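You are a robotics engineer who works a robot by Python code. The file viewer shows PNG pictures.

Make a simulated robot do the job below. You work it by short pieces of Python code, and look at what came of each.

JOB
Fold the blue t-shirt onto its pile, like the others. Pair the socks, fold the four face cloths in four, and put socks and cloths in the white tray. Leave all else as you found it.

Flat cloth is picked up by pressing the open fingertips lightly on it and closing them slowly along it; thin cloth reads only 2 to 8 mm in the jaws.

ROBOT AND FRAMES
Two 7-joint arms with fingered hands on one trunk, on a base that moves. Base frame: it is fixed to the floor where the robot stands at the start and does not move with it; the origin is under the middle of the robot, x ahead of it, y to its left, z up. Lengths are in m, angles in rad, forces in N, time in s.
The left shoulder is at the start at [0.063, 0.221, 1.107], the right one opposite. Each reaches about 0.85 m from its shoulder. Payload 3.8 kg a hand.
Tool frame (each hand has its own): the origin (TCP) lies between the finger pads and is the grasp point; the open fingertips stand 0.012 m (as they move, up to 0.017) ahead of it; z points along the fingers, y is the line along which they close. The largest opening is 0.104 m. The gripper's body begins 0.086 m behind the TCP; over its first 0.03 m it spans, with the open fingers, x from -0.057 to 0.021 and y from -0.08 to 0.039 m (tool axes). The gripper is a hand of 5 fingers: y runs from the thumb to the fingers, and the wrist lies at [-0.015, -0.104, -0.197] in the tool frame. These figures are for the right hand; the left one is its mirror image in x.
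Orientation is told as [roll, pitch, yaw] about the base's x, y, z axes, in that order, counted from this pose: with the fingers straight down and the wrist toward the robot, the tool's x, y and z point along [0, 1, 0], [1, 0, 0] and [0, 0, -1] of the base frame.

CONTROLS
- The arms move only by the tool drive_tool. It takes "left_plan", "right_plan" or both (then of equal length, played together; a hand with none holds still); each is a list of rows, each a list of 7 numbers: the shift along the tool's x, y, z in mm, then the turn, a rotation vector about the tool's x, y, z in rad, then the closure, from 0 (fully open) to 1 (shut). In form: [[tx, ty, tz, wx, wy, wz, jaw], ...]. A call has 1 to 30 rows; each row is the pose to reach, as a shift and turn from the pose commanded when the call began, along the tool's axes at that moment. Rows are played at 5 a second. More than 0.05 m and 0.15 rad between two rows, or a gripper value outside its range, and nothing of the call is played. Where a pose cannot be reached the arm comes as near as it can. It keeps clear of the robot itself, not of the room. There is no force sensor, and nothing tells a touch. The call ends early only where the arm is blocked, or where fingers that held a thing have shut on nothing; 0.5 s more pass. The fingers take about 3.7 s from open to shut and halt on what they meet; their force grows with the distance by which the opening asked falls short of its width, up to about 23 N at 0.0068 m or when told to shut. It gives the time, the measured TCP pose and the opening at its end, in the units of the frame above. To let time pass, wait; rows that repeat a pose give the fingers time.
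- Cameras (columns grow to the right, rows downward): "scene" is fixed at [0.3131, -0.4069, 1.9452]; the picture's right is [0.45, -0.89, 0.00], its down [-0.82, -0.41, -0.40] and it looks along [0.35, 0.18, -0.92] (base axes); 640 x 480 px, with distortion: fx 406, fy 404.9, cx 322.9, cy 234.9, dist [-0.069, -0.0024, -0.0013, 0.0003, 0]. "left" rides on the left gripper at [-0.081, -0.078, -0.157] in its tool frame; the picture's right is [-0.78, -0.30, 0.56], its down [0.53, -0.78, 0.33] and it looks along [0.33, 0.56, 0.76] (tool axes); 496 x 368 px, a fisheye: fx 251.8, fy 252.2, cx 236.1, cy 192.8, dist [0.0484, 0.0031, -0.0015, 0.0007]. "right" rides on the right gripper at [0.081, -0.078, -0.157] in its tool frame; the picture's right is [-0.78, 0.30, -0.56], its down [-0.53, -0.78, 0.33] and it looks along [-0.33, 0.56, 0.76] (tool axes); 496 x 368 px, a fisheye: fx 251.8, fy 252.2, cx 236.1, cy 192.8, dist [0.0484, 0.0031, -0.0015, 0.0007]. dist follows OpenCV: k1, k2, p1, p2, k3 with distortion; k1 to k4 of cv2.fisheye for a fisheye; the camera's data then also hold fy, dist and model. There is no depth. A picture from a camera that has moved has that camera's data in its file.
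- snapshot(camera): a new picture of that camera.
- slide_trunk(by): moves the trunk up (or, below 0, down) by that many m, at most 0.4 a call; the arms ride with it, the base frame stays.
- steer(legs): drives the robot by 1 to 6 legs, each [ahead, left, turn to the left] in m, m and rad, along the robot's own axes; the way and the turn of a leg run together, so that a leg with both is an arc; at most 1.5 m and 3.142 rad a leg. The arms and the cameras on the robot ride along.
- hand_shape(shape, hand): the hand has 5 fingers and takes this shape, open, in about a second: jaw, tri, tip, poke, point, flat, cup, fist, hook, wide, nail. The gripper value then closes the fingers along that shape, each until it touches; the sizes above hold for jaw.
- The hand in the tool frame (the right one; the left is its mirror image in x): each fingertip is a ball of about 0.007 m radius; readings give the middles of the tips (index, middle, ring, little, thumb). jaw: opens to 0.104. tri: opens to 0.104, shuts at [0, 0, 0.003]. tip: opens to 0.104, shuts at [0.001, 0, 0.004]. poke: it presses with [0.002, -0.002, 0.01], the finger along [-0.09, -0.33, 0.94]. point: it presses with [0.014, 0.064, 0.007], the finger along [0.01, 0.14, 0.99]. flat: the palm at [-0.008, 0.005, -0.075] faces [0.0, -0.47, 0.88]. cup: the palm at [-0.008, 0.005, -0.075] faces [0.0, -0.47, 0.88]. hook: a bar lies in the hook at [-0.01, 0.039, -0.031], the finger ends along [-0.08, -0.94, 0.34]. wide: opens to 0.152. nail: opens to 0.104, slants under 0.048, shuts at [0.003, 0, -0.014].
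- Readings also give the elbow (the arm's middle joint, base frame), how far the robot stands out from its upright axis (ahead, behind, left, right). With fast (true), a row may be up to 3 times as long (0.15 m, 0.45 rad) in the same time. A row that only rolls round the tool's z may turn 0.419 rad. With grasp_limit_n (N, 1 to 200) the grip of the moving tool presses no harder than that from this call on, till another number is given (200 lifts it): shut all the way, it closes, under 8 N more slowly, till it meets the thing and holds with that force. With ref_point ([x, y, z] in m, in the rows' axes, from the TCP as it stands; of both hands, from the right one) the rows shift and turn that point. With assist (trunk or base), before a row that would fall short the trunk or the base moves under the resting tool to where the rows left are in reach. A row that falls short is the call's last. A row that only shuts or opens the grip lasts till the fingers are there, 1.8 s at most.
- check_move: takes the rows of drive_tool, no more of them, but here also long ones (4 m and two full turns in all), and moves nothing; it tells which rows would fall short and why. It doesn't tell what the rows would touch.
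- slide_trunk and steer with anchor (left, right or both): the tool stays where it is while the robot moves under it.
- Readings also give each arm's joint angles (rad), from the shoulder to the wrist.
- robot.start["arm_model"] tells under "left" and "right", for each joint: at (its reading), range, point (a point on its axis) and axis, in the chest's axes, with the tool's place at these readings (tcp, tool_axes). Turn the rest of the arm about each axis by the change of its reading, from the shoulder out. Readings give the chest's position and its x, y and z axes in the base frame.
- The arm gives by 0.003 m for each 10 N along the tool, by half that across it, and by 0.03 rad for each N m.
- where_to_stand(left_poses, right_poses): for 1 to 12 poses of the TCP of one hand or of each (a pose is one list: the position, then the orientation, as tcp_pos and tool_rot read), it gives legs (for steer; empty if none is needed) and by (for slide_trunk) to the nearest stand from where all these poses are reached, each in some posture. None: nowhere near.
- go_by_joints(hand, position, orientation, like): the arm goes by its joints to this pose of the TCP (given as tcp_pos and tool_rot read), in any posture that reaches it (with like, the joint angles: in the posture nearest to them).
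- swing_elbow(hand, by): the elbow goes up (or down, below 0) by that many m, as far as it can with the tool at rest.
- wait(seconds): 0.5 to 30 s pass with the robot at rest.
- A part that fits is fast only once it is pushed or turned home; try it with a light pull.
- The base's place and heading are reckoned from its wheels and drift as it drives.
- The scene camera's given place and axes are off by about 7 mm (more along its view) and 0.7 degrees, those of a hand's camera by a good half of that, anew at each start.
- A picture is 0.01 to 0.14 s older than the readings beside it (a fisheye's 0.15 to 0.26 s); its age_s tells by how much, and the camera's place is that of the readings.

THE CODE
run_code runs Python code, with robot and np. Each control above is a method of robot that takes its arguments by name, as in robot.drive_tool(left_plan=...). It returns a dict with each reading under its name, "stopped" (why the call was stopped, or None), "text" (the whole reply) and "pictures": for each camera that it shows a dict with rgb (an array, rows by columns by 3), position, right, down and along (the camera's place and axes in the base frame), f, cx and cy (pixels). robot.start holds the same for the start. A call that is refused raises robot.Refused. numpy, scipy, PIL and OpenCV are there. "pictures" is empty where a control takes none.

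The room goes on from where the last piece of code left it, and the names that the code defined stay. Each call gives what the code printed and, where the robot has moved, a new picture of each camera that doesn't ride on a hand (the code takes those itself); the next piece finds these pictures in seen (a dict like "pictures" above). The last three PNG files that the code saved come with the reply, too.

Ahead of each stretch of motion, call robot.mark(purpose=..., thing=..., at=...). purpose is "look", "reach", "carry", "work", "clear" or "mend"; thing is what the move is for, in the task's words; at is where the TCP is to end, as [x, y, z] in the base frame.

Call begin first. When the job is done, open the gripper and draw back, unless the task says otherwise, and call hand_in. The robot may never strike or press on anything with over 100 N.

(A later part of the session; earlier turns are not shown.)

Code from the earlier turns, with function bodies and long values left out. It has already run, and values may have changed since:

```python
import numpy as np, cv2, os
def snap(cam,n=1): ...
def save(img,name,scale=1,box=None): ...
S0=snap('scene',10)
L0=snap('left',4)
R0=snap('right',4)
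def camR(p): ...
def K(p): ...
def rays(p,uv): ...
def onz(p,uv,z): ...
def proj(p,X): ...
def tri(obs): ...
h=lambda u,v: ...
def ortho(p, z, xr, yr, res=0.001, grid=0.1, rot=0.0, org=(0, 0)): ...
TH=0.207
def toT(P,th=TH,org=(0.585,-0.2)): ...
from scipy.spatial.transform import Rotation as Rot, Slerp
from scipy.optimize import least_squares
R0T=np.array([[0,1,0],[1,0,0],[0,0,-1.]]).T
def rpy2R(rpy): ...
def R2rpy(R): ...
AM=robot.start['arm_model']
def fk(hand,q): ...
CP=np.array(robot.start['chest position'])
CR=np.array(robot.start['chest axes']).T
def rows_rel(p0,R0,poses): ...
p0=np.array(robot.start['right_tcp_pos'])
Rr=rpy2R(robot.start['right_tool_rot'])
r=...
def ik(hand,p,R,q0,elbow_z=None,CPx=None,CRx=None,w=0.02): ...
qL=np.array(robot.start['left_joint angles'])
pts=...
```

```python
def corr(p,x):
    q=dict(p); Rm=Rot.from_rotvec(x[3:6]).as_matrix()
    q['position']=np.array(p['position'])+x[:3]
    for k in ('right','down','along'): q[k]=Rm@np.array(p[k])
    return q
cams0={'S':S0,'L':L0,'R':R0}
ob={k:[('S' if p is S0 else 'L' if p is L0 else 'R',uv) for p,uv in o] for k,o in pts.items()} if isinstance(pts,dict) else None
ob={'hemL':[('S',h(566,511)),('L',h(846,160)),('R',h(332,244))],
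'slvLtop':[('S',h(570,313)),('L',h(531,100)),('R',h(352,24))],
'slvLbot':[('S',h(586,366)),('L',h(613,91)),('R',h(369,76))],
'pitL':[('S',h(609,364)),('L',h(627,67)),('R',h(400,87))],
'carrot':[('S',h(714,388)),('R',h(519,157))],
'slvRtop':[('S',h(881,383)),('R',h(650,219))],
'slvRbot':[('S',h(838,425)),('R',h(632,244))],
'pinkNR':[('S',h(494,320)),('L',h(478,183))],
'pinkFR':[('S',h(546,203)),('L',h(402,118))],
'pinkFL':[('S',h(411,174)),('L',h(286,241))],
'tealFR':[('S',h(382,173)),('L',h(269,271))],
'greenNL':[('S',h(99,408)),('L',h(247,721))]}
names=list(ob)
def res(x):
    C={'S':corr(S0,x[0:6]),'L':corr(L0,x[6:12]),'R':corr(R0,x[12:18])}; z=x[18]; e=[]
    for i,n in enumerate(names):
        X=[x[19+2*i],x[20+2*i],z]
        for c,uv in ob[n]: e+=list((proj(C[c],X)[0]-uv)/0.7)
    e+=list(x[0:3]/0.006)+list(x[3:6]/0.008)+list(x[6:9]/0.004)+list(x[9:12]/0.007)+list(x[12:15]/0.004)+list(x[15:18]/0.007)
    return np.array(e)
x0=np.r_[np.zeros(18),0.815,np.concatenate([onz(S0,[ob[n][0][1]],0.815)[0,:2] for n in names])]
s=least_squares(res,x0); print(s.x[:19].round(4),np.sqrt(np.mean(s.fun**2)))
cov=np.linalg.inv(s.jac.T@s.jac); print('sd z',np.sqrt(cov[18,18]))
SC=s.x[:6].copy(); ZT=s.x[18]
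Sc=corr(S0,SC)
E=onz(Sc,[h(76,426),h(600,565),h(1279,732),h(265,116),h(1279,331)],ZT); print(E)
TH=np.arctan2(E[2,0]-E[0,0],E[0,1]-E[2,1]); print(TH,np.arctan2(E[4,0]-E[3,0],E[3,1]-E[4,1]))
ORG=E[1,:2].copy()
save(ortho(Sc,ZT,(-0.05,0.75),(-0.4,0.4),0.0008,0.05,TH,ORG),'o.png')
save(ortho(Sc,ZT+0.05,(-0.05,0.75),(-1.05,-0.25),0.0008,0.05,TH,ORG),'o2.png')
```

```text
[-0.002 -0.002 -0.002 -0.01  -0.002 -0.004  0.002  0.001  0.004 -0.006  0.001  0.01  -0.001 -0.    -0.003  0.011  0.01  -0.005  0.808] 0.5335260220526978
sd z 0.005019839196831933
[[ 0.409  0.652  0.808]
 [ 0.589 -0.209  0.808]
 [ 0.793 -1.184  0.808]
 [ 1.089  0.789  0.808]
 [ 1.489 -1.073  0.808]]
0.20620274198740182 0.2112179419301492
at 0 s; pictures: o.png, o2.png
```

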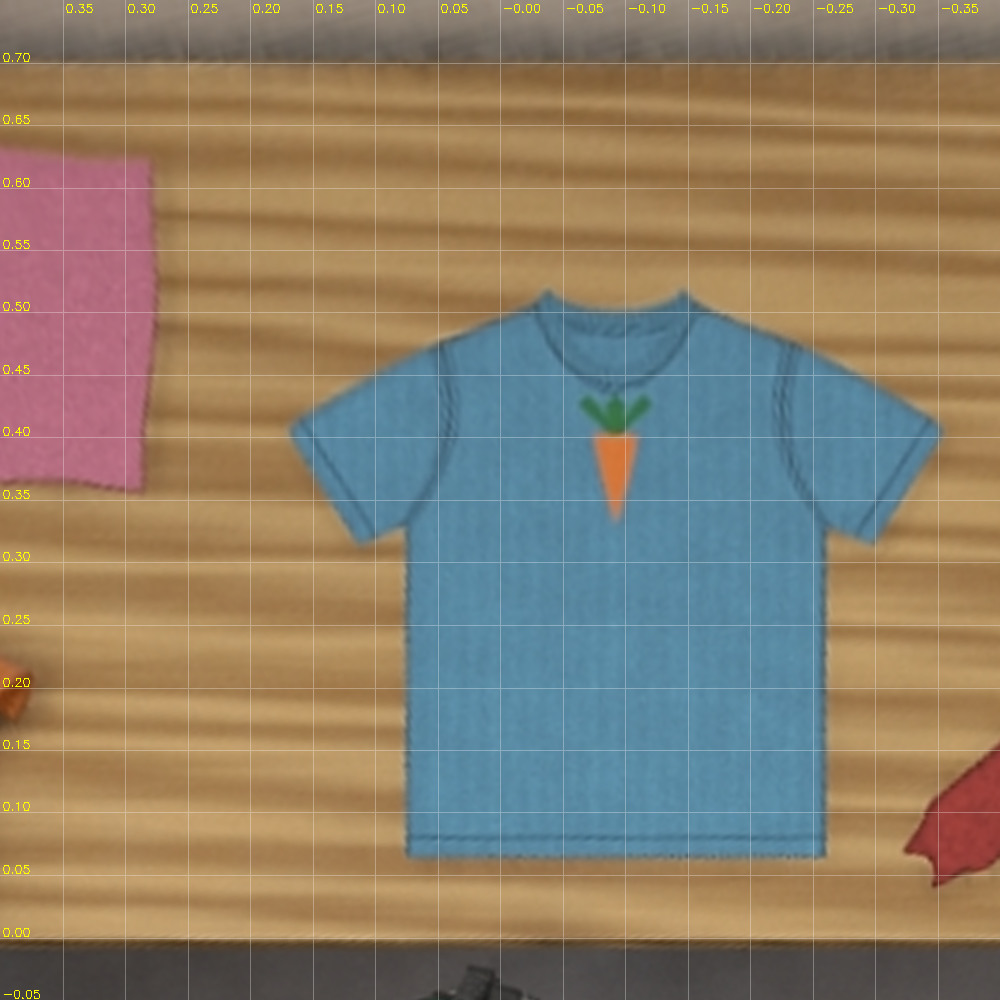

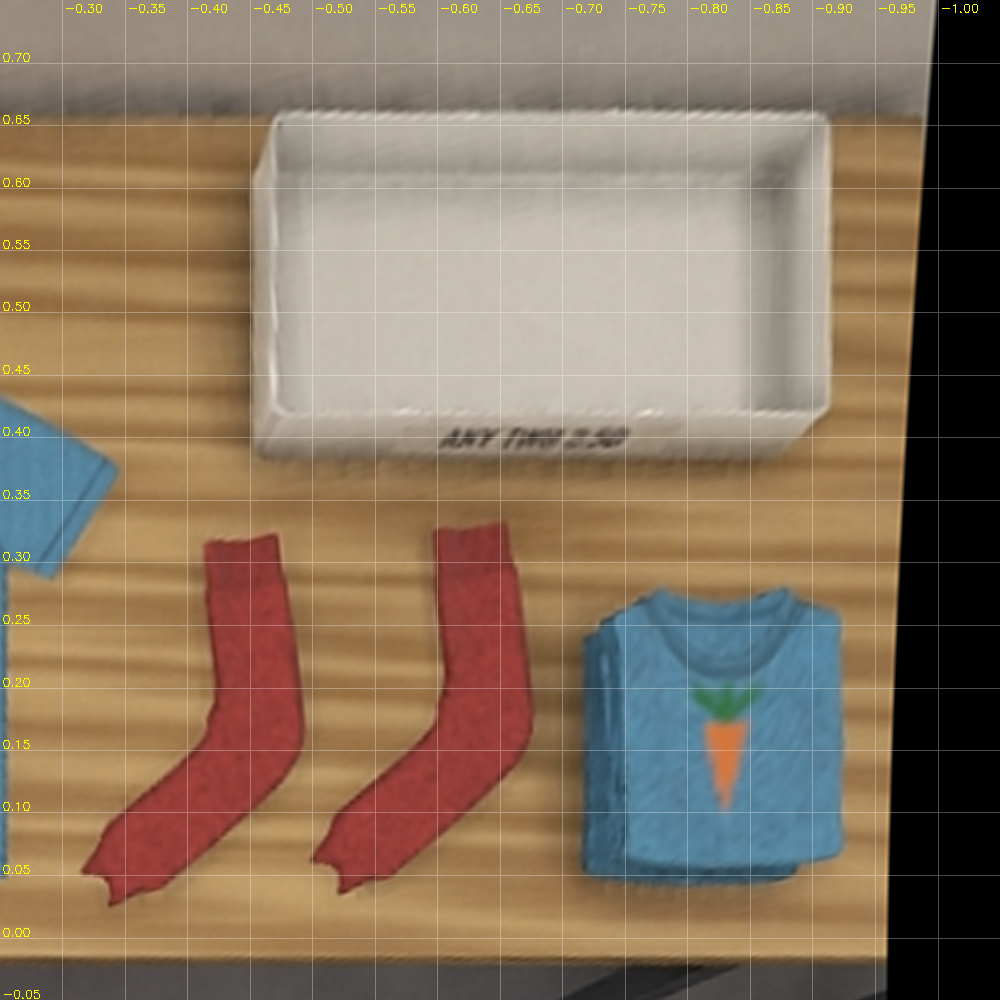

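```python
from scipy.interpolate import PchipInterpolator
HANDS=('left','right')
def Rz(a): return Rot.from_euler('z',a).as_matrix()
ST={'r':robot.start}
DR=np.zeros(3)   # drift at this stand: odom = table frame placed at ORG+DR[:2], TH+DR[2]
def T2O(p): return np.r_[ORG+DR[:2],0]+Rz(TH+DR[2])@np.array(p,float)
def O2T(p): return Rz(TH+DR[2]).T@(np.array(p,float)-np.r_[ORG+DR[:2],0])
def pose_O(k): return T2O([k[0],k[1],ZT+k[2]]), Rz(TH+DR[2])@rpy2R(k[3:6])
def pose_T(p,R):
    t=O2T(p); return np.r_[t[0],t[1],t[2]-ZT,R2rpy(Rz(TH+DR[2]).T@R)]
CMD={hd:[np.array(robot.start[hd+'_tcp_pos']),rpy2R([0,0,-0.003]),0.0] for hd in HANDS}
def meas(hd,r=None):
    r=r or ST['r']; return pose_T(np.array(r[hd+'_tcp_pos']),rpy2R(r[hd+'_tool_rot']))
def cur(hd): return np.r_[pose_T(*CMD[hd][:2]),CMD[hd][2]]
def base_T():
    b=ST['r']['robot x, y, heading']; t=O2T([b[0],b[1],0]); return np.array([t[0],t[1],b[2]-TH-DR[2]])
def report(r,tips=False):
    print('t',r['time'],'stopped',r['stopped'],'base',base_T())
    for hd in HANDS:
        m=meas(hd,r); c=cur(hd)
        print(' ',hd,'meas',m,'err mm',((m-c[:6])[:3]*1000).round(1),'rot',(m-c[:6])[3:].round(3),'w',r[hd+'_width'],'elbow z',r[hd+'_elbow'][2],'q',np.round(r[hd+'_joint angles'],2))
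        if tips: print('    tips',r[hd+'_fingertips'])
def drive_to(u,v,th=0.0,**kw):
    b=np.array(ST['r']['robot x, y, heading']); g=T2O([u,v,0]); a=TH+DR[2]+th-b[2]
    d=Rz(b[2]).T@np.r_[g[:2]-b[:2],0]; d=Rz(-a/2)@d*(1 if abs(a)<1e-6 else (a/2)/np.sin(a/2))
    return legs([[float(d[0]),float(d[1]),float(a)]],**kw)
def legs(L,**kw):
    b=np.array(ST['r']['robot x, y, heading'])
    r=robot.steer(legs=L,**kw); ST['r']=r; b2=np.array(r['robot x, y, heading']); Rd=Rz(b2[2]-b[2])
    for hd in HANDS:
        if kw.get('anchor') in (hd,'both'): continue
        CMD[hd][0]=np.r_[b2[:2],0]+Rd@(CMD[hd][0]-np.r_[b[:2],0]); CMD[hd][1]=Rd@CMD[hd][1]
    report(r); return r
def mark(purpose,thing,k): robot.mark(purpose=purpose,thing=thing,at=[float(x) for x in T2O([k[0],k[1],ZT+k[2]])])
mark('reach','blue t-shirt',(0.45,-0.09,0.1))
r=drive_to(-0.23,-0.05)
print(r['text'])
```

```text
t 3.4 stopped None base [-0.245 -0.039  0.027]
  left meas [0.249 0.141 0.173 0.003 0.005 0.019] err mm [ 5.  -2.9  0.5] rot [ 0.003  0.005 -0.008] w 0.1037 elbow z 1.0319 q [ 1.25  0.92 -0.8   2.19  0.94 -1.7   0.96]
  right meas [ 0.203 -0.258  0.178 -0.    -0.005  0.031] err mm [ 2.4 -2.9  0.5] rot [-0.    -0.005  0.004] w 0.1037 elbow z 1.2101 q [-0.08  1.92  0.47  2.4   1.36 -1.09  1.11]
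time: 3.4
left_tcp_pos: [0.8033, -0.0195, 0.9807]
left_tool_rot: [0.003, 0.005, 0.225]
left_width: 0.1037
left_shape: jaw
left_fingertips: [[-0.0059, 0.0581, 0.0024], [0.0112, 0.0588, 0.004], [0.0274, 0.0597, 0.0002], [0.0433, 0.0572, -0.0197], [-0.0005, -0.0591, 0.0012]]
left_joint angles: [1.255, 0.923, -0.803, 2.194, 0.942, -1.7, 0.963]
left_elbow: [0.496, 0.1871, 1.0319]
right_tcp_pos: [0.8401, -0.4193, 0.9863]
right_tool_rot: [0.0, -0.005, 0.237]
right_width: 0.1037
right_shape: jaw
right_fingertips: [[0.0058, 0.0574, 0.0029], [-0.0113, 0.0592, 0.0034], [-0.0276, 0.0586, -0.0001], [-0.0431, 0.0569, -0.0186], [0.0, -0.0591, 0.0019]]
right_joint angles: [-0.077, 1.925, 0.471, 2.4, 1.361, -1.091, 1.108]
right_elbow: [0.588, -0.748, 1.2101]
trunk travel left (down, up): [-0.189, 0.267]
robot x, y, heading: [0.357, -0.2974, 0.233]
stands out: [0.57, 0.39, 0.52, 0.57]
chest position: [0.3834, -0.2923, 1.1184]
chest axes: [[0.9566, 0.2241, -0.1861], [-0.2282, 0.9736, -0.0004], [0.1811, 0.0428, 0.9825]]
at 3 s; pictures: scene
```

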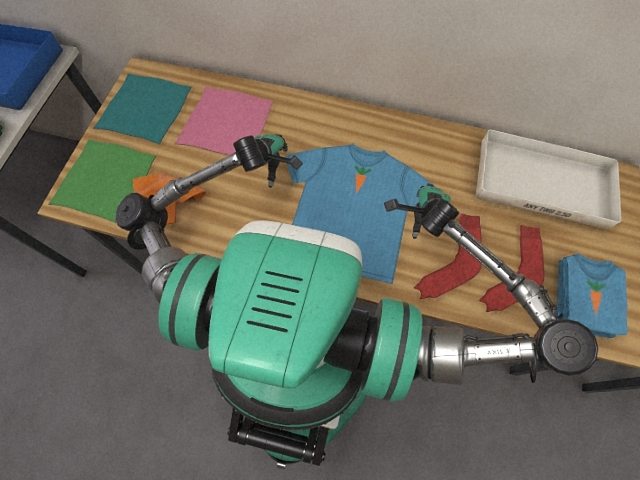

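```python
def chest(r=None):
    r=r or ST['r']; return np.array(r['chest position']),np.array(r['chest axes']).T
def head_of(r): a=np.array(r['chest axes'])[1]; return np.arctan2(-a[0],a[1])
def legs(L,**kw):
    r0=ST['r']; r=robot.steer(legs=L,**kw); ST['r']=r
    c0,c1=chest(r0)[0],chest(r)[0]; Rd=Rz(head_of(r)-head_of(r0))
    for hd in HANDS:
        if kw.get('anchor') in (hd,'both'): continue
        CMD[hd][0]=c1+Rd@(CMD[hd][0]-c0); CMD[hd][1]=Rd@CMD[hd][1]
    report(r); return r
Rd=Rz(head_of(r))
for hd in HANDS:
    CMD[hd][0]=chest(r)[0]+Rd@(np.array(robot.start[hd+'_tcp_pos'])-CP); CMD[hd][1]=Rd@rpy2R([0,0,0])
report(r)
HC={'left':np.zeros(6),'right':np.zeros(6)}   # mount corrections in camera axes
def fixcam(p,x):
    C=camR(p); return corr(p,np.r_[C.T@x[:3],C.T@x[3:]])
def look(cam,n=3):
    p=snap(cam,n); return corr(p,SC) if cam=='scene' else fixcam(p,HC[cam])
def top(p,ur,vr,res=0.0008,dz=0.0,grid=0.05,scene=None):
    if p['model']=='radial': return ortho(p,ZT+dz,ur,vr,res,grid,TH,ORG)
    return ortho(p,ZT+dz,ur,vr,res,grid,TH+DR[2],ORG+DR[:2])
L1=snap('left',4);R1=snap('right',4)
save(np.hstack([L1['rgb'],R1['rgb']]),'h.png',1.8)
save(np.hstack([top(L1,(-0.05,0.7),(-0.45,0.3),0.001),top(R1,(-0.05,0.7),(-0.45,0.3),0.001)]),'o.png')
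```

```text
t 3.4 stopped None base [-0.245 -0.039  0.027]
  left meas [0.249 0.141 0.173 0.003 0.005 0.019] err mm [0.3 0.2 0.3] rot [ 0.003  0.005 -0.005] w 0.1037 elbow z 1.0319 q [ 1.25  0.92 -0.8   2.19  0.94 -1.7   0.96]
  right meas [ 0.203 -0.258  0.178 -0.    -0.005  0.031] err mm [-0.  -0.1  0.3] rot [-0.    -0.005  0.007] w 0.1037 elbow z 1.2101 q [-0.08  1.92  0.47  2.4   1.36 -1.09  1.11]
at 3 s; pictures: h.png, o.png
```

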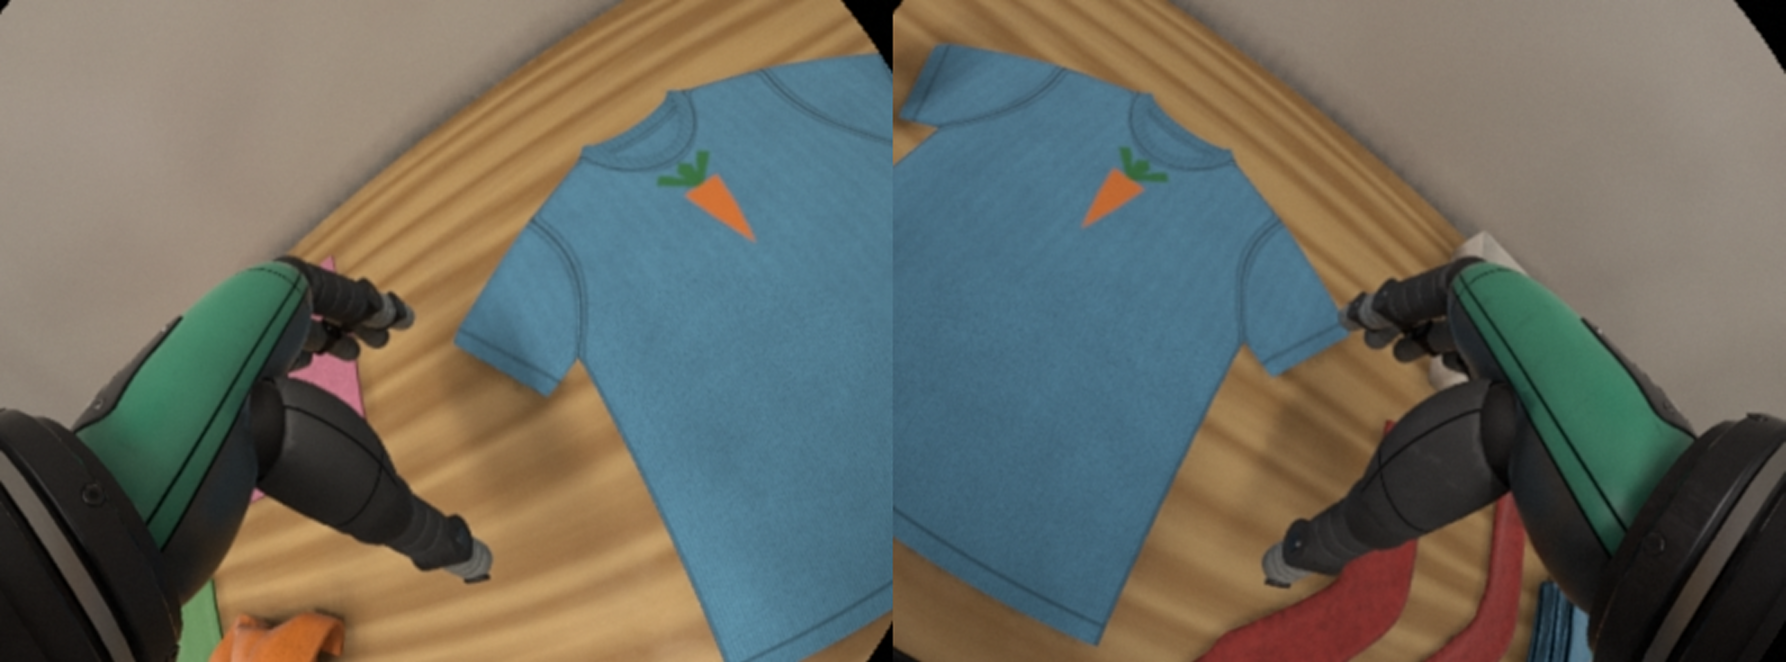

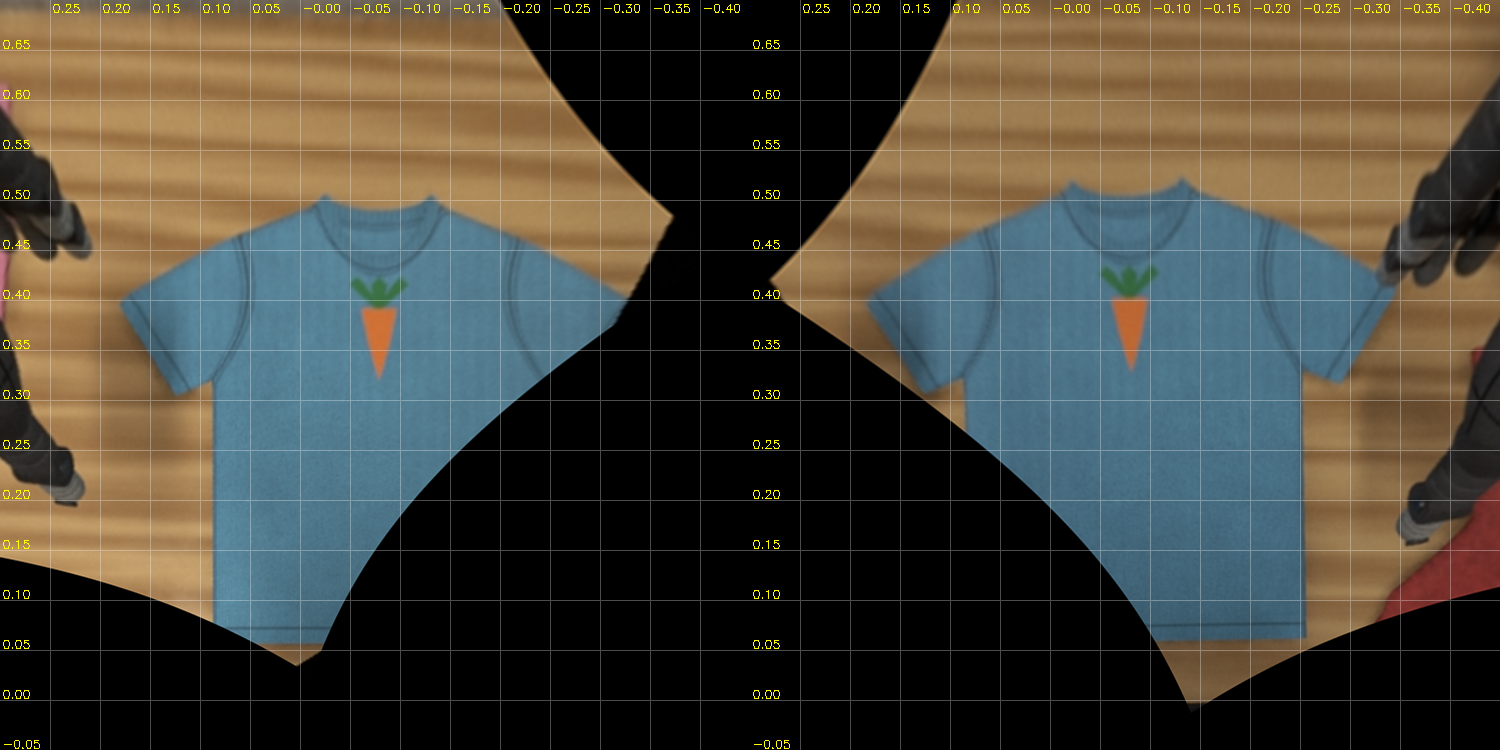

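```python
def feat(im):
    f=im.astype(np.float32)+3; s=f.sum(2,keepdims=True); c=f/s
    return np.dstack([c[...,0]*4,c[...,1]*4,c[...,2]*4,np.log(s[...,0])*0.7]).astype(np.float32)
def match(pref,ptgt,uv,half=0.035,srch=0.03,res=0.001):
    u,v=uv
    a=top(pref,(u-half,u+half),(v-half,v+half),res,0,0); b=top(ptgt,(u-half-srch,u+half+srch),(v-half-srch,v+half+srch),res,0,0)
    b=cv2.GaussianBlur(b,(0,0),1.0)
    m=cv2.matchTemplate(feat(b),feat(a),cv2.TM_CCOEFF_NORMED); _,mx,_,(j,i)=cv2.minMaxLoc(m)
    if not(0<i<m.shape[0]-1 and 0<j<m.shape[1]-1): return None,0
    di=0.5*(m[i-1,j]-m[i+1,j])/(m[i-1,j]-2*m[i,j]+m[i+1,j]); dj=0.5*(m[i,j-1]-m[i,j+1])/(m[i,j-1]-2*m[i,j]+m[i,j+1])
    return np.array([u+srch-(i+di)*res,v+srch-(j+dj)*res]),mx
F=[(0.405,0.165),(0.32,0.10),(0.07,0.07),(0.07,-0.255),(0.32,-0.285),(0.405,-0.35),(0.51,-0.04),(0.51,-0.147),(0.41,-0.092),(0.35,-0.092),(0.47,0.05),(0.47,-0.235),(0.36,0.29),(0.62,0.285),(0.06,0.80),(0.2,0.39),(0.06,-0.335)]
OBS=[]
for nm,p,hd,st in (('L0',L0,'left',0),('R0',R0,'right',0),('L1',L1,'left',1),('R1',R1,'right',1)):
    for i,f in enumerate(F):
        px=proj(p,T2O([f[0],f[1],ZT]))[0]
        if not(12<px[0]<484 and 12<px[1]<356): continue
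        m,sc=match(Sc,p,f)
        if m is not None and sc>0.88:
            OBS.append((i,p,hd,st,proj(p,T2O([m[0],m[1],ZT]))[0])); print(nm,f,((m-f)*1000).round(1),round(sc,2))
SOB=[proj(Sc,T2O([f[0],f[1],ZT]))[0] for f in F]
B1=np.r_[ST['r']['robot x, y, heading'][:2],0]
def res(x):
    Sx=corr(S0,x[:6]); z=x[18]; e=[]
    X=onz(Sx,SOB,z)
    for i,p,hd,st,uv in OBS:
        q=fixcam(p,x[6:12] if hd=='left' else x[12:18]); P=X[i]
        if st==1: P=B1+Rz(x[21])@(P-B1)+np.r_[x[19:21],0]
        d=(onz(q,[uv],z)[0]-P)[:2]; e+=list(d/0.0012)
    e+=list(x[0:3]/0.006)+list(x[3:6]/0.008)+list(x[6:9]/0.004)+list(x[9:12]/0.007)+list(x[12:15]/0.004)+list(x[15:18]/0.007)+[x[19]/0.01,x[20]/0.01,x[21]/0.02]
    return np.array(e)
s=least_squares(res,np.r_[SC,np.zeros(12),ZT,0,0,0],loss='soft_l1'); print(s.x.round(4),np.sqrt(np.mean(s.fun**2)))
cov=np.linalg.inv(s.jac.T@s.jac); print('sd z',np.sqrt(cov[18,18]))
```

```text
L0 (0.405, 0.165) [-9.4 -1.7] 0.99
L0 (0.32, 0.1) [-8.9  1. ] 0.99
L0 (0.07, 0.07) [-5.9  3.3] 0.99
L0 (0.47, 0.05) [-11.9   0.5] 0.99
L0 (0.36, 0.29) [-5.6 -5.3] 0.96
L0 (0.62, 0.285) [-4.7 -6.6] 0.93
L0 (0.06, 0.8) [ 2.8 -3. ] 0.93
R0 (0.405, 0.165) [14.4  1.4] 0.99
R0 (0.32, 0.1) [11.6 -0.9] 0.99
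R0 (0.07, 0.07) [ 5.7 -4. ] 1.0
R0 (0.32, -0.285) [ 22.6 -12.7] 0.98
R0 (0.51, -0.04) [24.4 -3.7] 0.98
R0 (0.51, -0.147) [27.2 -6.4] 0.98
R0 (0.41, -0.092) [24.6 -6.9] 0.98
R0 (0.35, -0.092) [18.3 -6.5] 0.99
R0 (0.47, 0.05) [20.  -0.7] 0.99
R0 (0.47, -0.235) [ 28.  -13.2] 0.97
L1 (0.405, 0.165) [-9.4 11.1] 0.99
L1 (0.32, 0.1) [-9.4 11.9] 0.97
L1 (0.51, -0.04) [-11.6  13.6] 1.0
L1 (0.51, -0.147) [-12.6  16.3] 1.0
L1 (0.41, -0.092) [-10.9  13.6] 0.99
L1 (0.35, -0.092) [-9.9 13.6] 0.99
L1 (0.47, 0.05) [-10.1  11.9] 1.0
L1 (0.47, -0.235) [-13.8  15.9] 1.0
R1 (0.405, 0.165) [-6.8 14.6] 0.99
R1 (0.32, -0.285) [1.6 8.6] 0.99
R1 (0.51, -0.04) [ 1.  14.8] 1.0
R1 (0.51, -0.147) [ 4. 14.] 1.0
R1 (0.41, -0.092) [-0.4 12.9] 0.99
R1 (0.35, -0.092) [-2.1 12.1] 0.99
R1 (0.47, 0.05) [-2.8 16.1] 1.0
R1 (0.47, -0.235) [ 4.9 11.4] 1.0
[-0.003 -0.    -0.003 -0.015 -0.005 -0.    -0.003 -0.001 -0.003 -0.003  0.006 -0.015 -0.001  0.     0.003 -0.008 -0.008  0.004  0.809 -0.008  0.006  0.007] 0.6844284834279478
sd z 0.005420661061497033
at 3 s; pictures: none, as the robot has not moved
```

```python
x=s.x; SC=x[:6].copy(); HC['left']=x[6:12].copy(); HC['right']=x[12:18].copy(); ZT=x[18]
Sc=corr(S0,SC)
E=onz(Sc,[h(76,426),h(600,565),h(1279,732),h(265,116),h(1279,331)],ZT)
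TH=np.arctan2(E[2,0]-E[0,0],E[0,1]-E[2,1]); ORG=E[1,:2].copy()
o=B1+Rz(x[21])@(np.r_[ORG,0]-B1)+np.r_[x[19:21],0]; DR=np.r_[o[:2]-ORG,x[21]]
print(TH,ORG,DR,np.arctan2(E[4,0]-E[3,0],E[3,1]-E[4,1]))
def sceneT(p,uv,dz=0):
    P=onz(p,uv,ZT+dz); return np.array([(Rz(TH).T@(q-np.r_[ORG,0]))[:2] for q in P])
print(sceneT(Sc,SOB)[:12].round(4).tolist())
def spline(keys):
    # keys: list of (row, [u,v,z,roll,pitch,yaw,jaw]); first key is row 0
    t=np.array([k[0] for k in keys],float); Y=np.array([k[1] for k in keys],float)
    t2=np.r_[t[0]-0.8,t,t[-1]+0.8]; Y2=np.vstack([Y[0],Y,Y[-1]])
    return PchipInterpolator(t2,Y2)(np.arange(1,int(t[-1])+1))
def plan(hd,keys): return spline([(0,cur(hd))]+list(keys))
def mkrows(hd,P): return [[float(x) for x in row] for row in rows_rel(CMD[hd][0],CMD[hd][1],[pose_O(k)+(float(np.clip(k[6],0,1)),) for k in P])]
def steps(hd,P):
    Q=[cur(hd)]+list(P); d=max(np.linalg.norm(a[:3]-b[:3]) for a,b in zip(Q,Q[1:]))
    w=max(Rot.from_matrix(rpy2R(a[3:6]).T@rpy2R(b[3:6])).magnitude() for a,b in zip(Q,Q[1:])); return round(d,3),round(w,3)
def check(L=None,R=None,verbose=True):
    kw={hd+'_plan':mkrows(hd,P) for hd,P in (('left',L),('right',R)) if P is not None}
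    r=robot.check_move(**kw); t='\n'.join(l for l in r['text'].split('\n') if 'fingertips' not in l)
    if verbose: print(t,[steps(hd,P) for hd,P in (('left',L),('right',R)) if P is not None])
    return 'short' not in t or 'no row' in t.lower()
def run(L=None,R=None,tips=False,quiet=False,**kw):
    a={hd+'_plan':mkrows(hd,P) for hd,P in (('left',L),('right',R)) if P is not None}
    r=robot.drive_tool(**a,**kw); ST['r']=r
    for hd,P in (('left',L),('right',R)):
        if P is not None: CMD[hd]=list(pose_O(P[-1]))+[float(P[-1][6])]
    bad=r['stopped'] is not None or 'short' in r['text']
    if not quiet or bad: report(r,tips)
    if bad:
        print(r['text']); raise RuntimeError('move did not end as planned')
    return r
def resync(hd,jaw=None):
    r=ST['r']; CMD[hd]=[np.array(r[hd+'_tcp_pos']),rpy2R(r[hd+'_tool_rot']),CMD[hd][2] if jaw is None else jaw]
def iksolve(hd,k,ez=None,q0=None):
    p,R=pose_O(k); cp,cr=chest(); return ik(hd,p,R,np.array(ST['r'][hd+'_joint angles']) if q0 is None else q0,ez,cp,cr)
kR=[0.30,-0.235,0.15,0,0,0.1,0]
print(iksolve('right',kR,1.03,qL))
print(cur('left'),cur('right'))
```

```text
0.21159756989291634 [ 0.589 -0.212] [-0.009  0.008  0.007] 0.21993543731259635
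[[0.4044, 0.164], [0.3196, 0.0993], [0.07, 0.0697], [0.0701, -0.2548], [0.3202, -0.2852], [0.4054, -0.3505], [0.5098, -0.0406], [0.5101, -0.1475], [0.4099, -0.0924], [0.3499, -0.0923], [0.4696, 0.0493], [0.4702, -0.2355]]
(array([ 1.209,  0.97 , -0.795,  2.063,  0.964, -1.525,  0.771]), np.float64(1.2204487713716365e-08), np.float64(9.962084421104128e-08), array([ 0.686, -0.684,  1.03 ]))
[0.257 0.131 0.172 0.    0.    0.012 0.   ] [ 0.207 -0.267  0.177  0.     0.     0.012  0.   ]
at 3 s; pictures: none, as the robot has not moved
```

```python
VC=-0.0925
kL=[0.462,VC+0.125,0.06,0,0,-0.80,0.58]; kR=[0.462,VC-0.125,0.06,0,0,0.80,0.58]
for hd,k in (('left',kL),('right',kR)):
    k2=list(k);k2[2]=0.017; print(iksolve(hd,k2,1.03,qL),iksolve(hd,k,1.03,qL)[:3])
k1=[0.30,-0.245,0.15,0,0,0.3,0]
q,_,_,_=iksolve('right',k1,1.04,qL); print(q)
mark('reach','blue t-shirt',kR)
p,R=pose_O(k1)
r=robot.go_by_joints(hand='right',position=p.tolist(),orientation=R2rpy(R).tolist(),like=q.tolist()); ST['r']=r
CMD['right']=[p,R,0.0]; report(r)
PL=plan('left',[(12,kL)]); PR=plan('right',[(12,kR)])
check(PL,PR)
```

```text
(array([ 1.447,  0.335, -1.208,  0.901,  1.402, -0.97 , -0.368]), np.float64(2.1047343725235812e-07), np.float64(1.1177966939860223e-06), array([0.622, 0.062, 1.03 ])) (array([ 1.43 ,  0.316, -1.02 ,  0.943,  1.262, -1.111, -0.347]), np.float64(1.8608797989574814e-07), np.float64(1.0003257272971328e-06))
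(array([ 1.414,  0.554, -1.161,  0.963,  1.516, -1.005, -0.531]), np.float64(1.9227618906343262e-07), np.float64(1.1394573272203808e-06), array([ 0.746, -0.568,  1.03 ])) (array([ 1.398,  0.536, -0.98 ,  1.002,  1.385, -1.143, -0.494]), np.float64(1.650768123346977e-07), np.float64(9.832809125117286e-07))
[ 1.211  1.049 -0.794  2.031  1.118 -1.387  0.535]
t 6.2 stopped None base [-0.238 -0.043  0.015]
  left meas [0.258 0.131 0.172 0.003 0.005 0.007] err mm [ 0.6 -0.4  0.1] rot [ 0.003  0.005 -0.005] w 0.1037 elbow z 1.0319 q [ 1.26  0.92 -0.8   2.19  0.94 -1.7   0.96]
  right meas [ 0.3   -0.245  0.151  0.005  0.003  0.302] err mm [-0.3 -0.3  0.7] rot [0.005 0.003 0.002] w 0.1037 elbow z 1.038 q [ 1.2   1.05 -0.79  2.03  1.12 -1.38  0.53]
every row is in reach [(np.float64(0.031), 0.101), (np.float64(0.023), 0.062)]
at 6 s; pictures: scene
```

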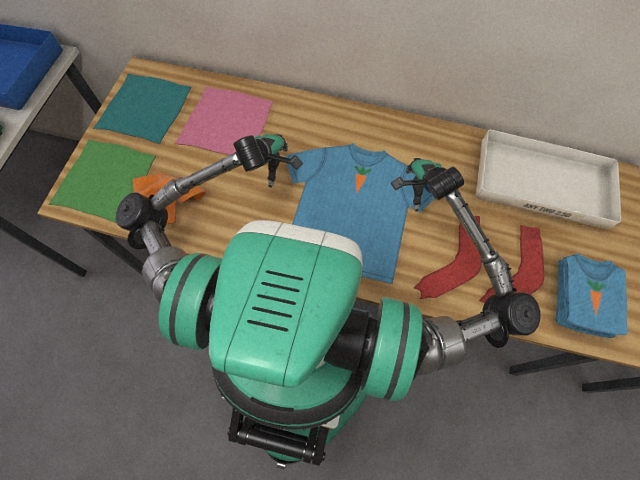

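```python
kL=[0.460,VC+0.125,0.036,0,0,-1.0,0.56]; kR=[0.460,VC-0.125,0.036,0,0,1.0,0.56]
PL=plan('left',[(11,[0.452,VC+0.128,0.062,0,0,-0.95,0.54]),(15,kL)]); PR=plan('right',[(11,[0.452,VC-0.128,0.062,0,0,0.95,0.54]),(15,kR)])
if check(PL,PR):
    r=run(PL,PR,tips=True)
def tipsT(hd,r=None):
    r=r or ST['r']; p=np.array(r[hd+'_tcp_pos']); R=rpy2R(r[hd+'_tool_rot'])
    return np.array([O2T(p+R@np.array(t))-[0,0,ZT] for t in r[hd+'_fingertips']])
def draw_tips(im,hd,ur,vr,res):
    for t in tipsT(hd): cv2.circle(im,(int((vr[1]-t[1])/res),int((ur[1]-t[0])/res)),int(0.007/res),(255,0,0),1)
    return im
L2=look('left');R2=look('right')
save(np.hstack([L2['rgb'],R2['rgb']]),'h.png',1.8)
a=draw_tips(top(L2,(0.3,0.6),(-0.12,0.18),0.0004),'left',(0.3,0.6),(-0.12,0.18),0.0004)
b=draw_tips(top(R2,(0.3,0.6),(-0.365,-0.065),0.0004),'right',(0.3,0.6),(-0.365,-0.065),0.0004)
save(np.hstack([a,b]),'o.png')
```

```text
every row is in reach [(np.float64(0.031), 0.126), (np.float64(0.023), 0.084)]
t 10.3 stopped None base [-0.238 -0.043  0.015]
  left meas [ 0.459  0.032  0.034 -0.005  0.007 -1.   ] err mm [-0.8 -0.8 -2.1] rot [-0.005  0.007 -0.   ] w 0.0462 elbow z 1.0201 q [ 1.39  0.22 -0.9   0.76  1.3  -1.17 -0.69]
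    tips [[-0.0059, 0.03, 0.0044], [0.0112, 0.0299, 0.0043], [0.0271, 0.0317, -0.0004], [0.043, 0.0334, -0.0118], [0.0002, -0.0306, 0.0027]]
  right meas [ 0.46  -0.218  0.036  0.002  0.003  0.995] err mm [-0.3 -0.2 -0.4] rot [ 0.002  0.003 -0.005] w 0.0462 elbow z 1.017 q [ 1.36  0.44 -0.85  0.84  1.4  -1.23 -0.81]
    tips [[0.006, 0.03, 0.0045], [-0.0116, 0.0292, 0.0044], [-0.0269, 0.0301, 0.0004], [-0.0425, 0.0333, -0.0121], [0.0002, -0.0307, 0.0024]]
at 10 s; pictures: scene, h.png, o.png
```

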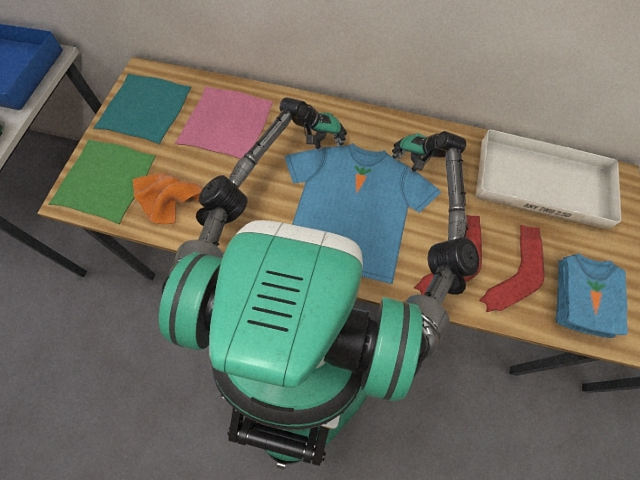

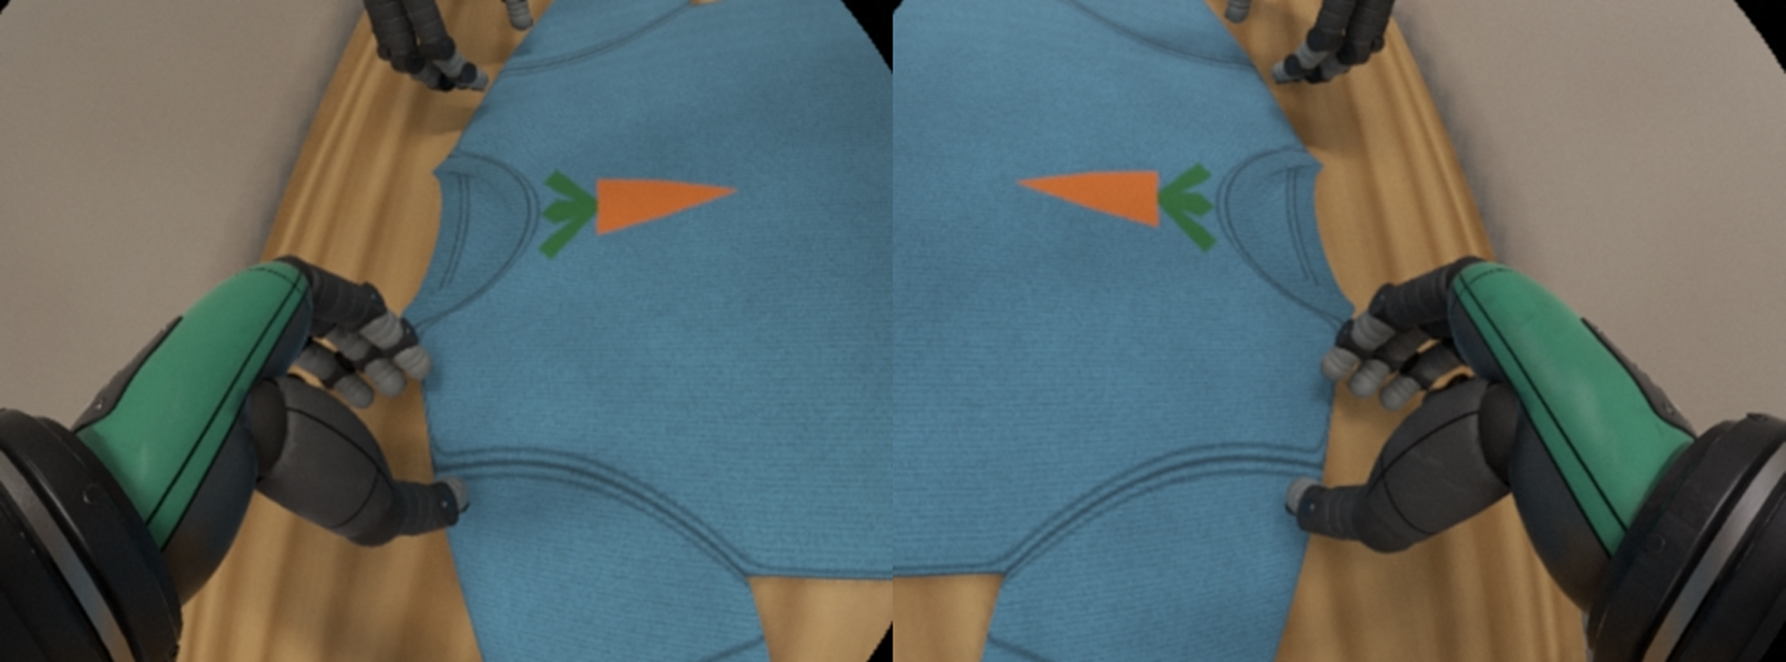

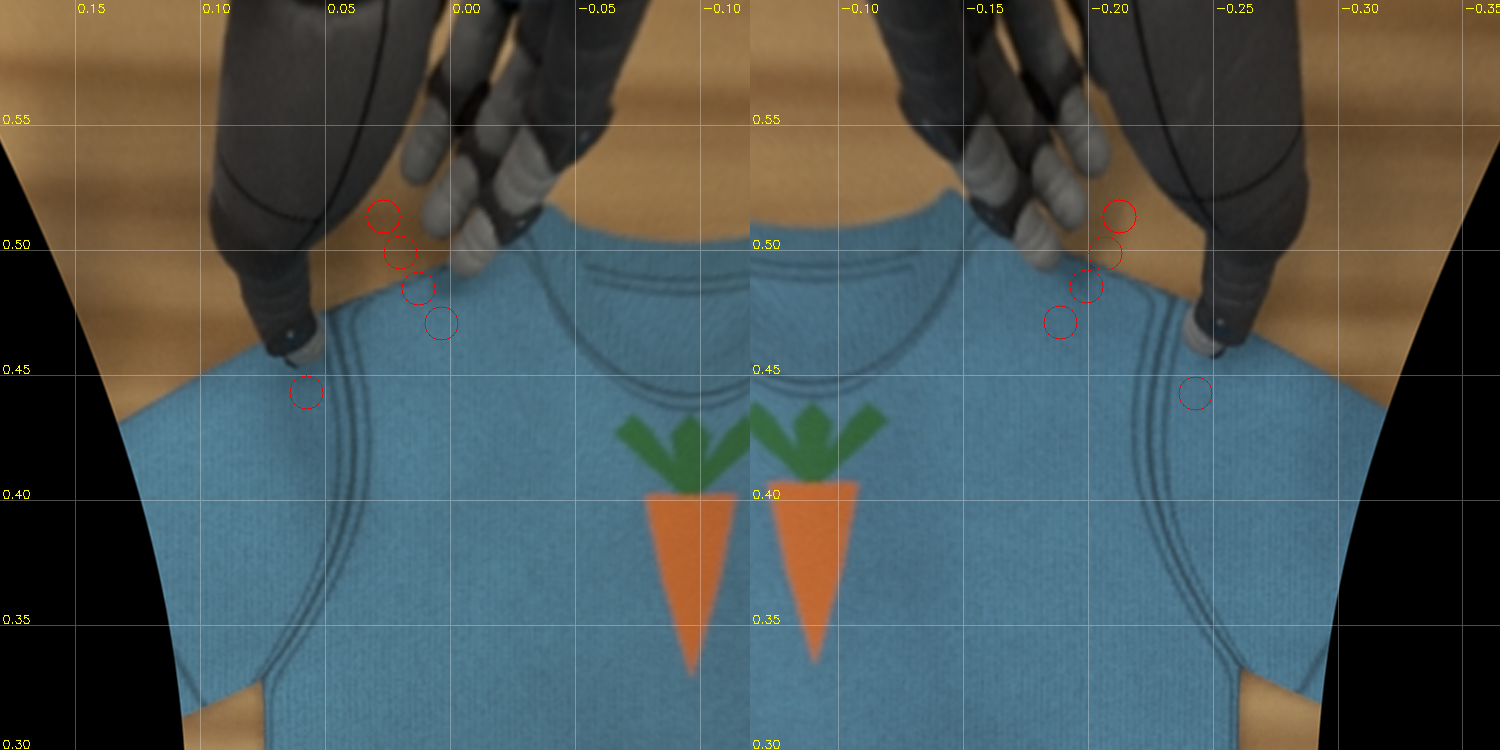

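```python
kL=[0.461,VC+0.122,0.016,0,-0.025,-1.0,0.56]; kR=[0.464,VC-0.123,0.016,0,-0.025,1.0,0.56]
r=run(plan('left',[(4,kL)]),plan('right',[(4,kR)]),tips=True)
kL[2]=kR[2]=0.012
r=run(plan('left',[(2,kL)]),plan('right',[(2,kR)]),tips=True)
L3=look('left');R3=look('right')
save(np.hstack([L3['rgb'][130:330,130:330],R3['rgb'][130:330,166:366]]),'h.png',4)
```

```text
t 11.5 stopped None base [-0.238 -0.043  0.015]
  left meas [ 0.46   0.029  0.014 -0.    -0.023 -1.002] err mm [-0.8 -0.7 -2. ] rot [-0.     0.002 -0.002] w 0.0462 elbow z 1.0091 q [ 1.35  0.22 -0.89  0.76  1.3  -1.12 -0.72]
    tips [[-0.0059, 0.03, 0.0044], [0.0112, 0.0299, 0.0043], [0.0271, 0.0317, -0.0004], [0.043, 0.0334, -0.0118], [0.0002, -0.0306, 0.0027]]
  right meas [ 0.464 -0.216  0.016 -0.002 -0.023  1.004] err mm [-0.  -0.4 -0.3] rot [-0.002  0.002  0.004] w 0.0462 elbow z 1.0101 q [ 1.33  0.42 -0.84  0.78  1.41 -1.18 -0.88]
    tips [[0.006, 0.03, 0.0045], [-0.0116, 0.0292, 0.0044], [-0.0269, 0.0301, 0.0004], [-0.0425, 0.0333, -0.0121], [0.0002, -0.0307, 0.0024]]
t 12.2 stopped None base [-0.238 -0.043  0.015]
  left meas [ 0.46   0.029  0.011 -0.    -0.023 -1.002] err mm [-1.  -0.9 -1.4] rot [-0.     0.002 -0.002] w 0.0462 elbow z 1.0079 q [ 1.35  0.22 -0.89  0.75  1.3  -1.11 -0.74]
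    tips [[-0.0059, 0.03, 0.0044], [0.0112, 0.0299, 0.0043], [0.0271, 0.0317, -0.0004], [0.043, 0.0334, -0.0118], [0.0002, -0.0306, 0.0027]]
  right meas [ 0.464 -0.216  0.014 -0.003 -0.023  1.002] err mm [ 0.3 -0.4  1.9] rot [-0.003  0.002  0.002] w 0.0462 elbow z 1.0101 q [ 1.33  0.41 -0.84  0.77  1.41 -1.18 -0.88]
    tips [[0.006, 0.03, 0.0045], [-0.0116, 0.0292, 0.0044], [-0.0269, 0.0301, 0.0004], [-0.0425, 0.0333, -0.0121], [0.0002, -0.0307, 0.0024]]
at 12 s; pictures: scene, h.png
```

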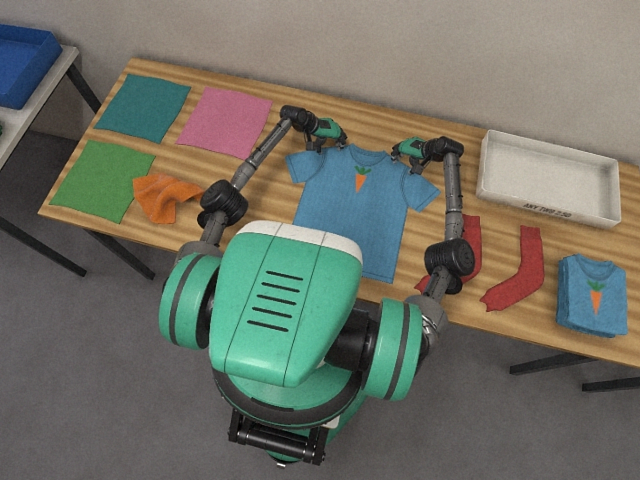

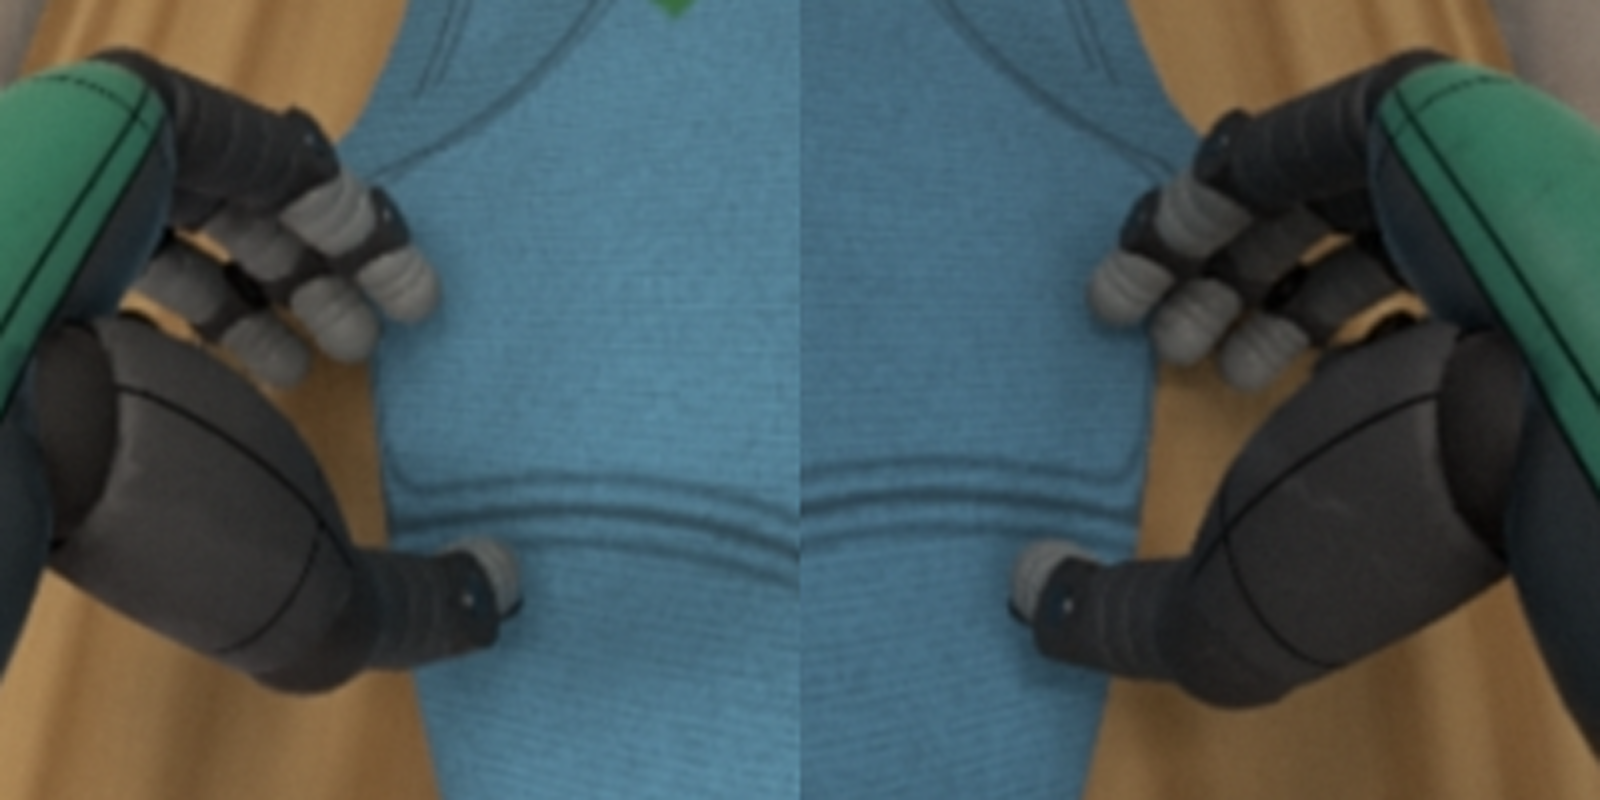

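```python
kL[2]=0.008; kR[2]=0.0095
r=run(plan('left',[(2,kL)]),plan('right',[(2,kR)]),tips=True)
L4=look('left');R4=look('right')
save(np.hstack([L4['rgb'][130:330,130:330],R4['rgb'][130:330,166:366]]),'h.png',4)
```

```text
t 13.1 stopped None base [-0.238 -0.043  0.015]
  left meas [ 0.46   0.029  0.008  0.002 -0.021 -1.001] err mm [-1.5 -0.7  0.4] rot [ 0.002  0.004 -0.001] w 0.0461 elbow z 1.0069 q [ 1.34  0.22 -0.89  0.75  1.3  -1.11 -0.74]
    tips [[-0.0059, 0.03, 0.0044], [0.0112, 0.0299, 0.0043], [0.0271, 0.0317, -0.0004], [0.043, 0.0334, -0.0118], [0.0014, -0.0312, 0.003]]
  right meas [ 0.463 -0.215  0.014 -0.005 -0.021  1.004] err mm [-0.6  0.   4.7] rot [-0.005  0.004  0.004] w 0.0453 elbow z 1.0101 q [ 1.33  0.41 -0.84  0.78  1.41 -1.18 -0.88]
    tips [[0.006, 0.03, 0.0045], [-0.0116, 0.0292, 0.0044], [-0.0269, 0.0301, 0.0004], [-0.0425, 0.0333, -0.0121], [-0.001, -0.0303, 0.0036]]
at 13 s; pictures: scene, h.png
```

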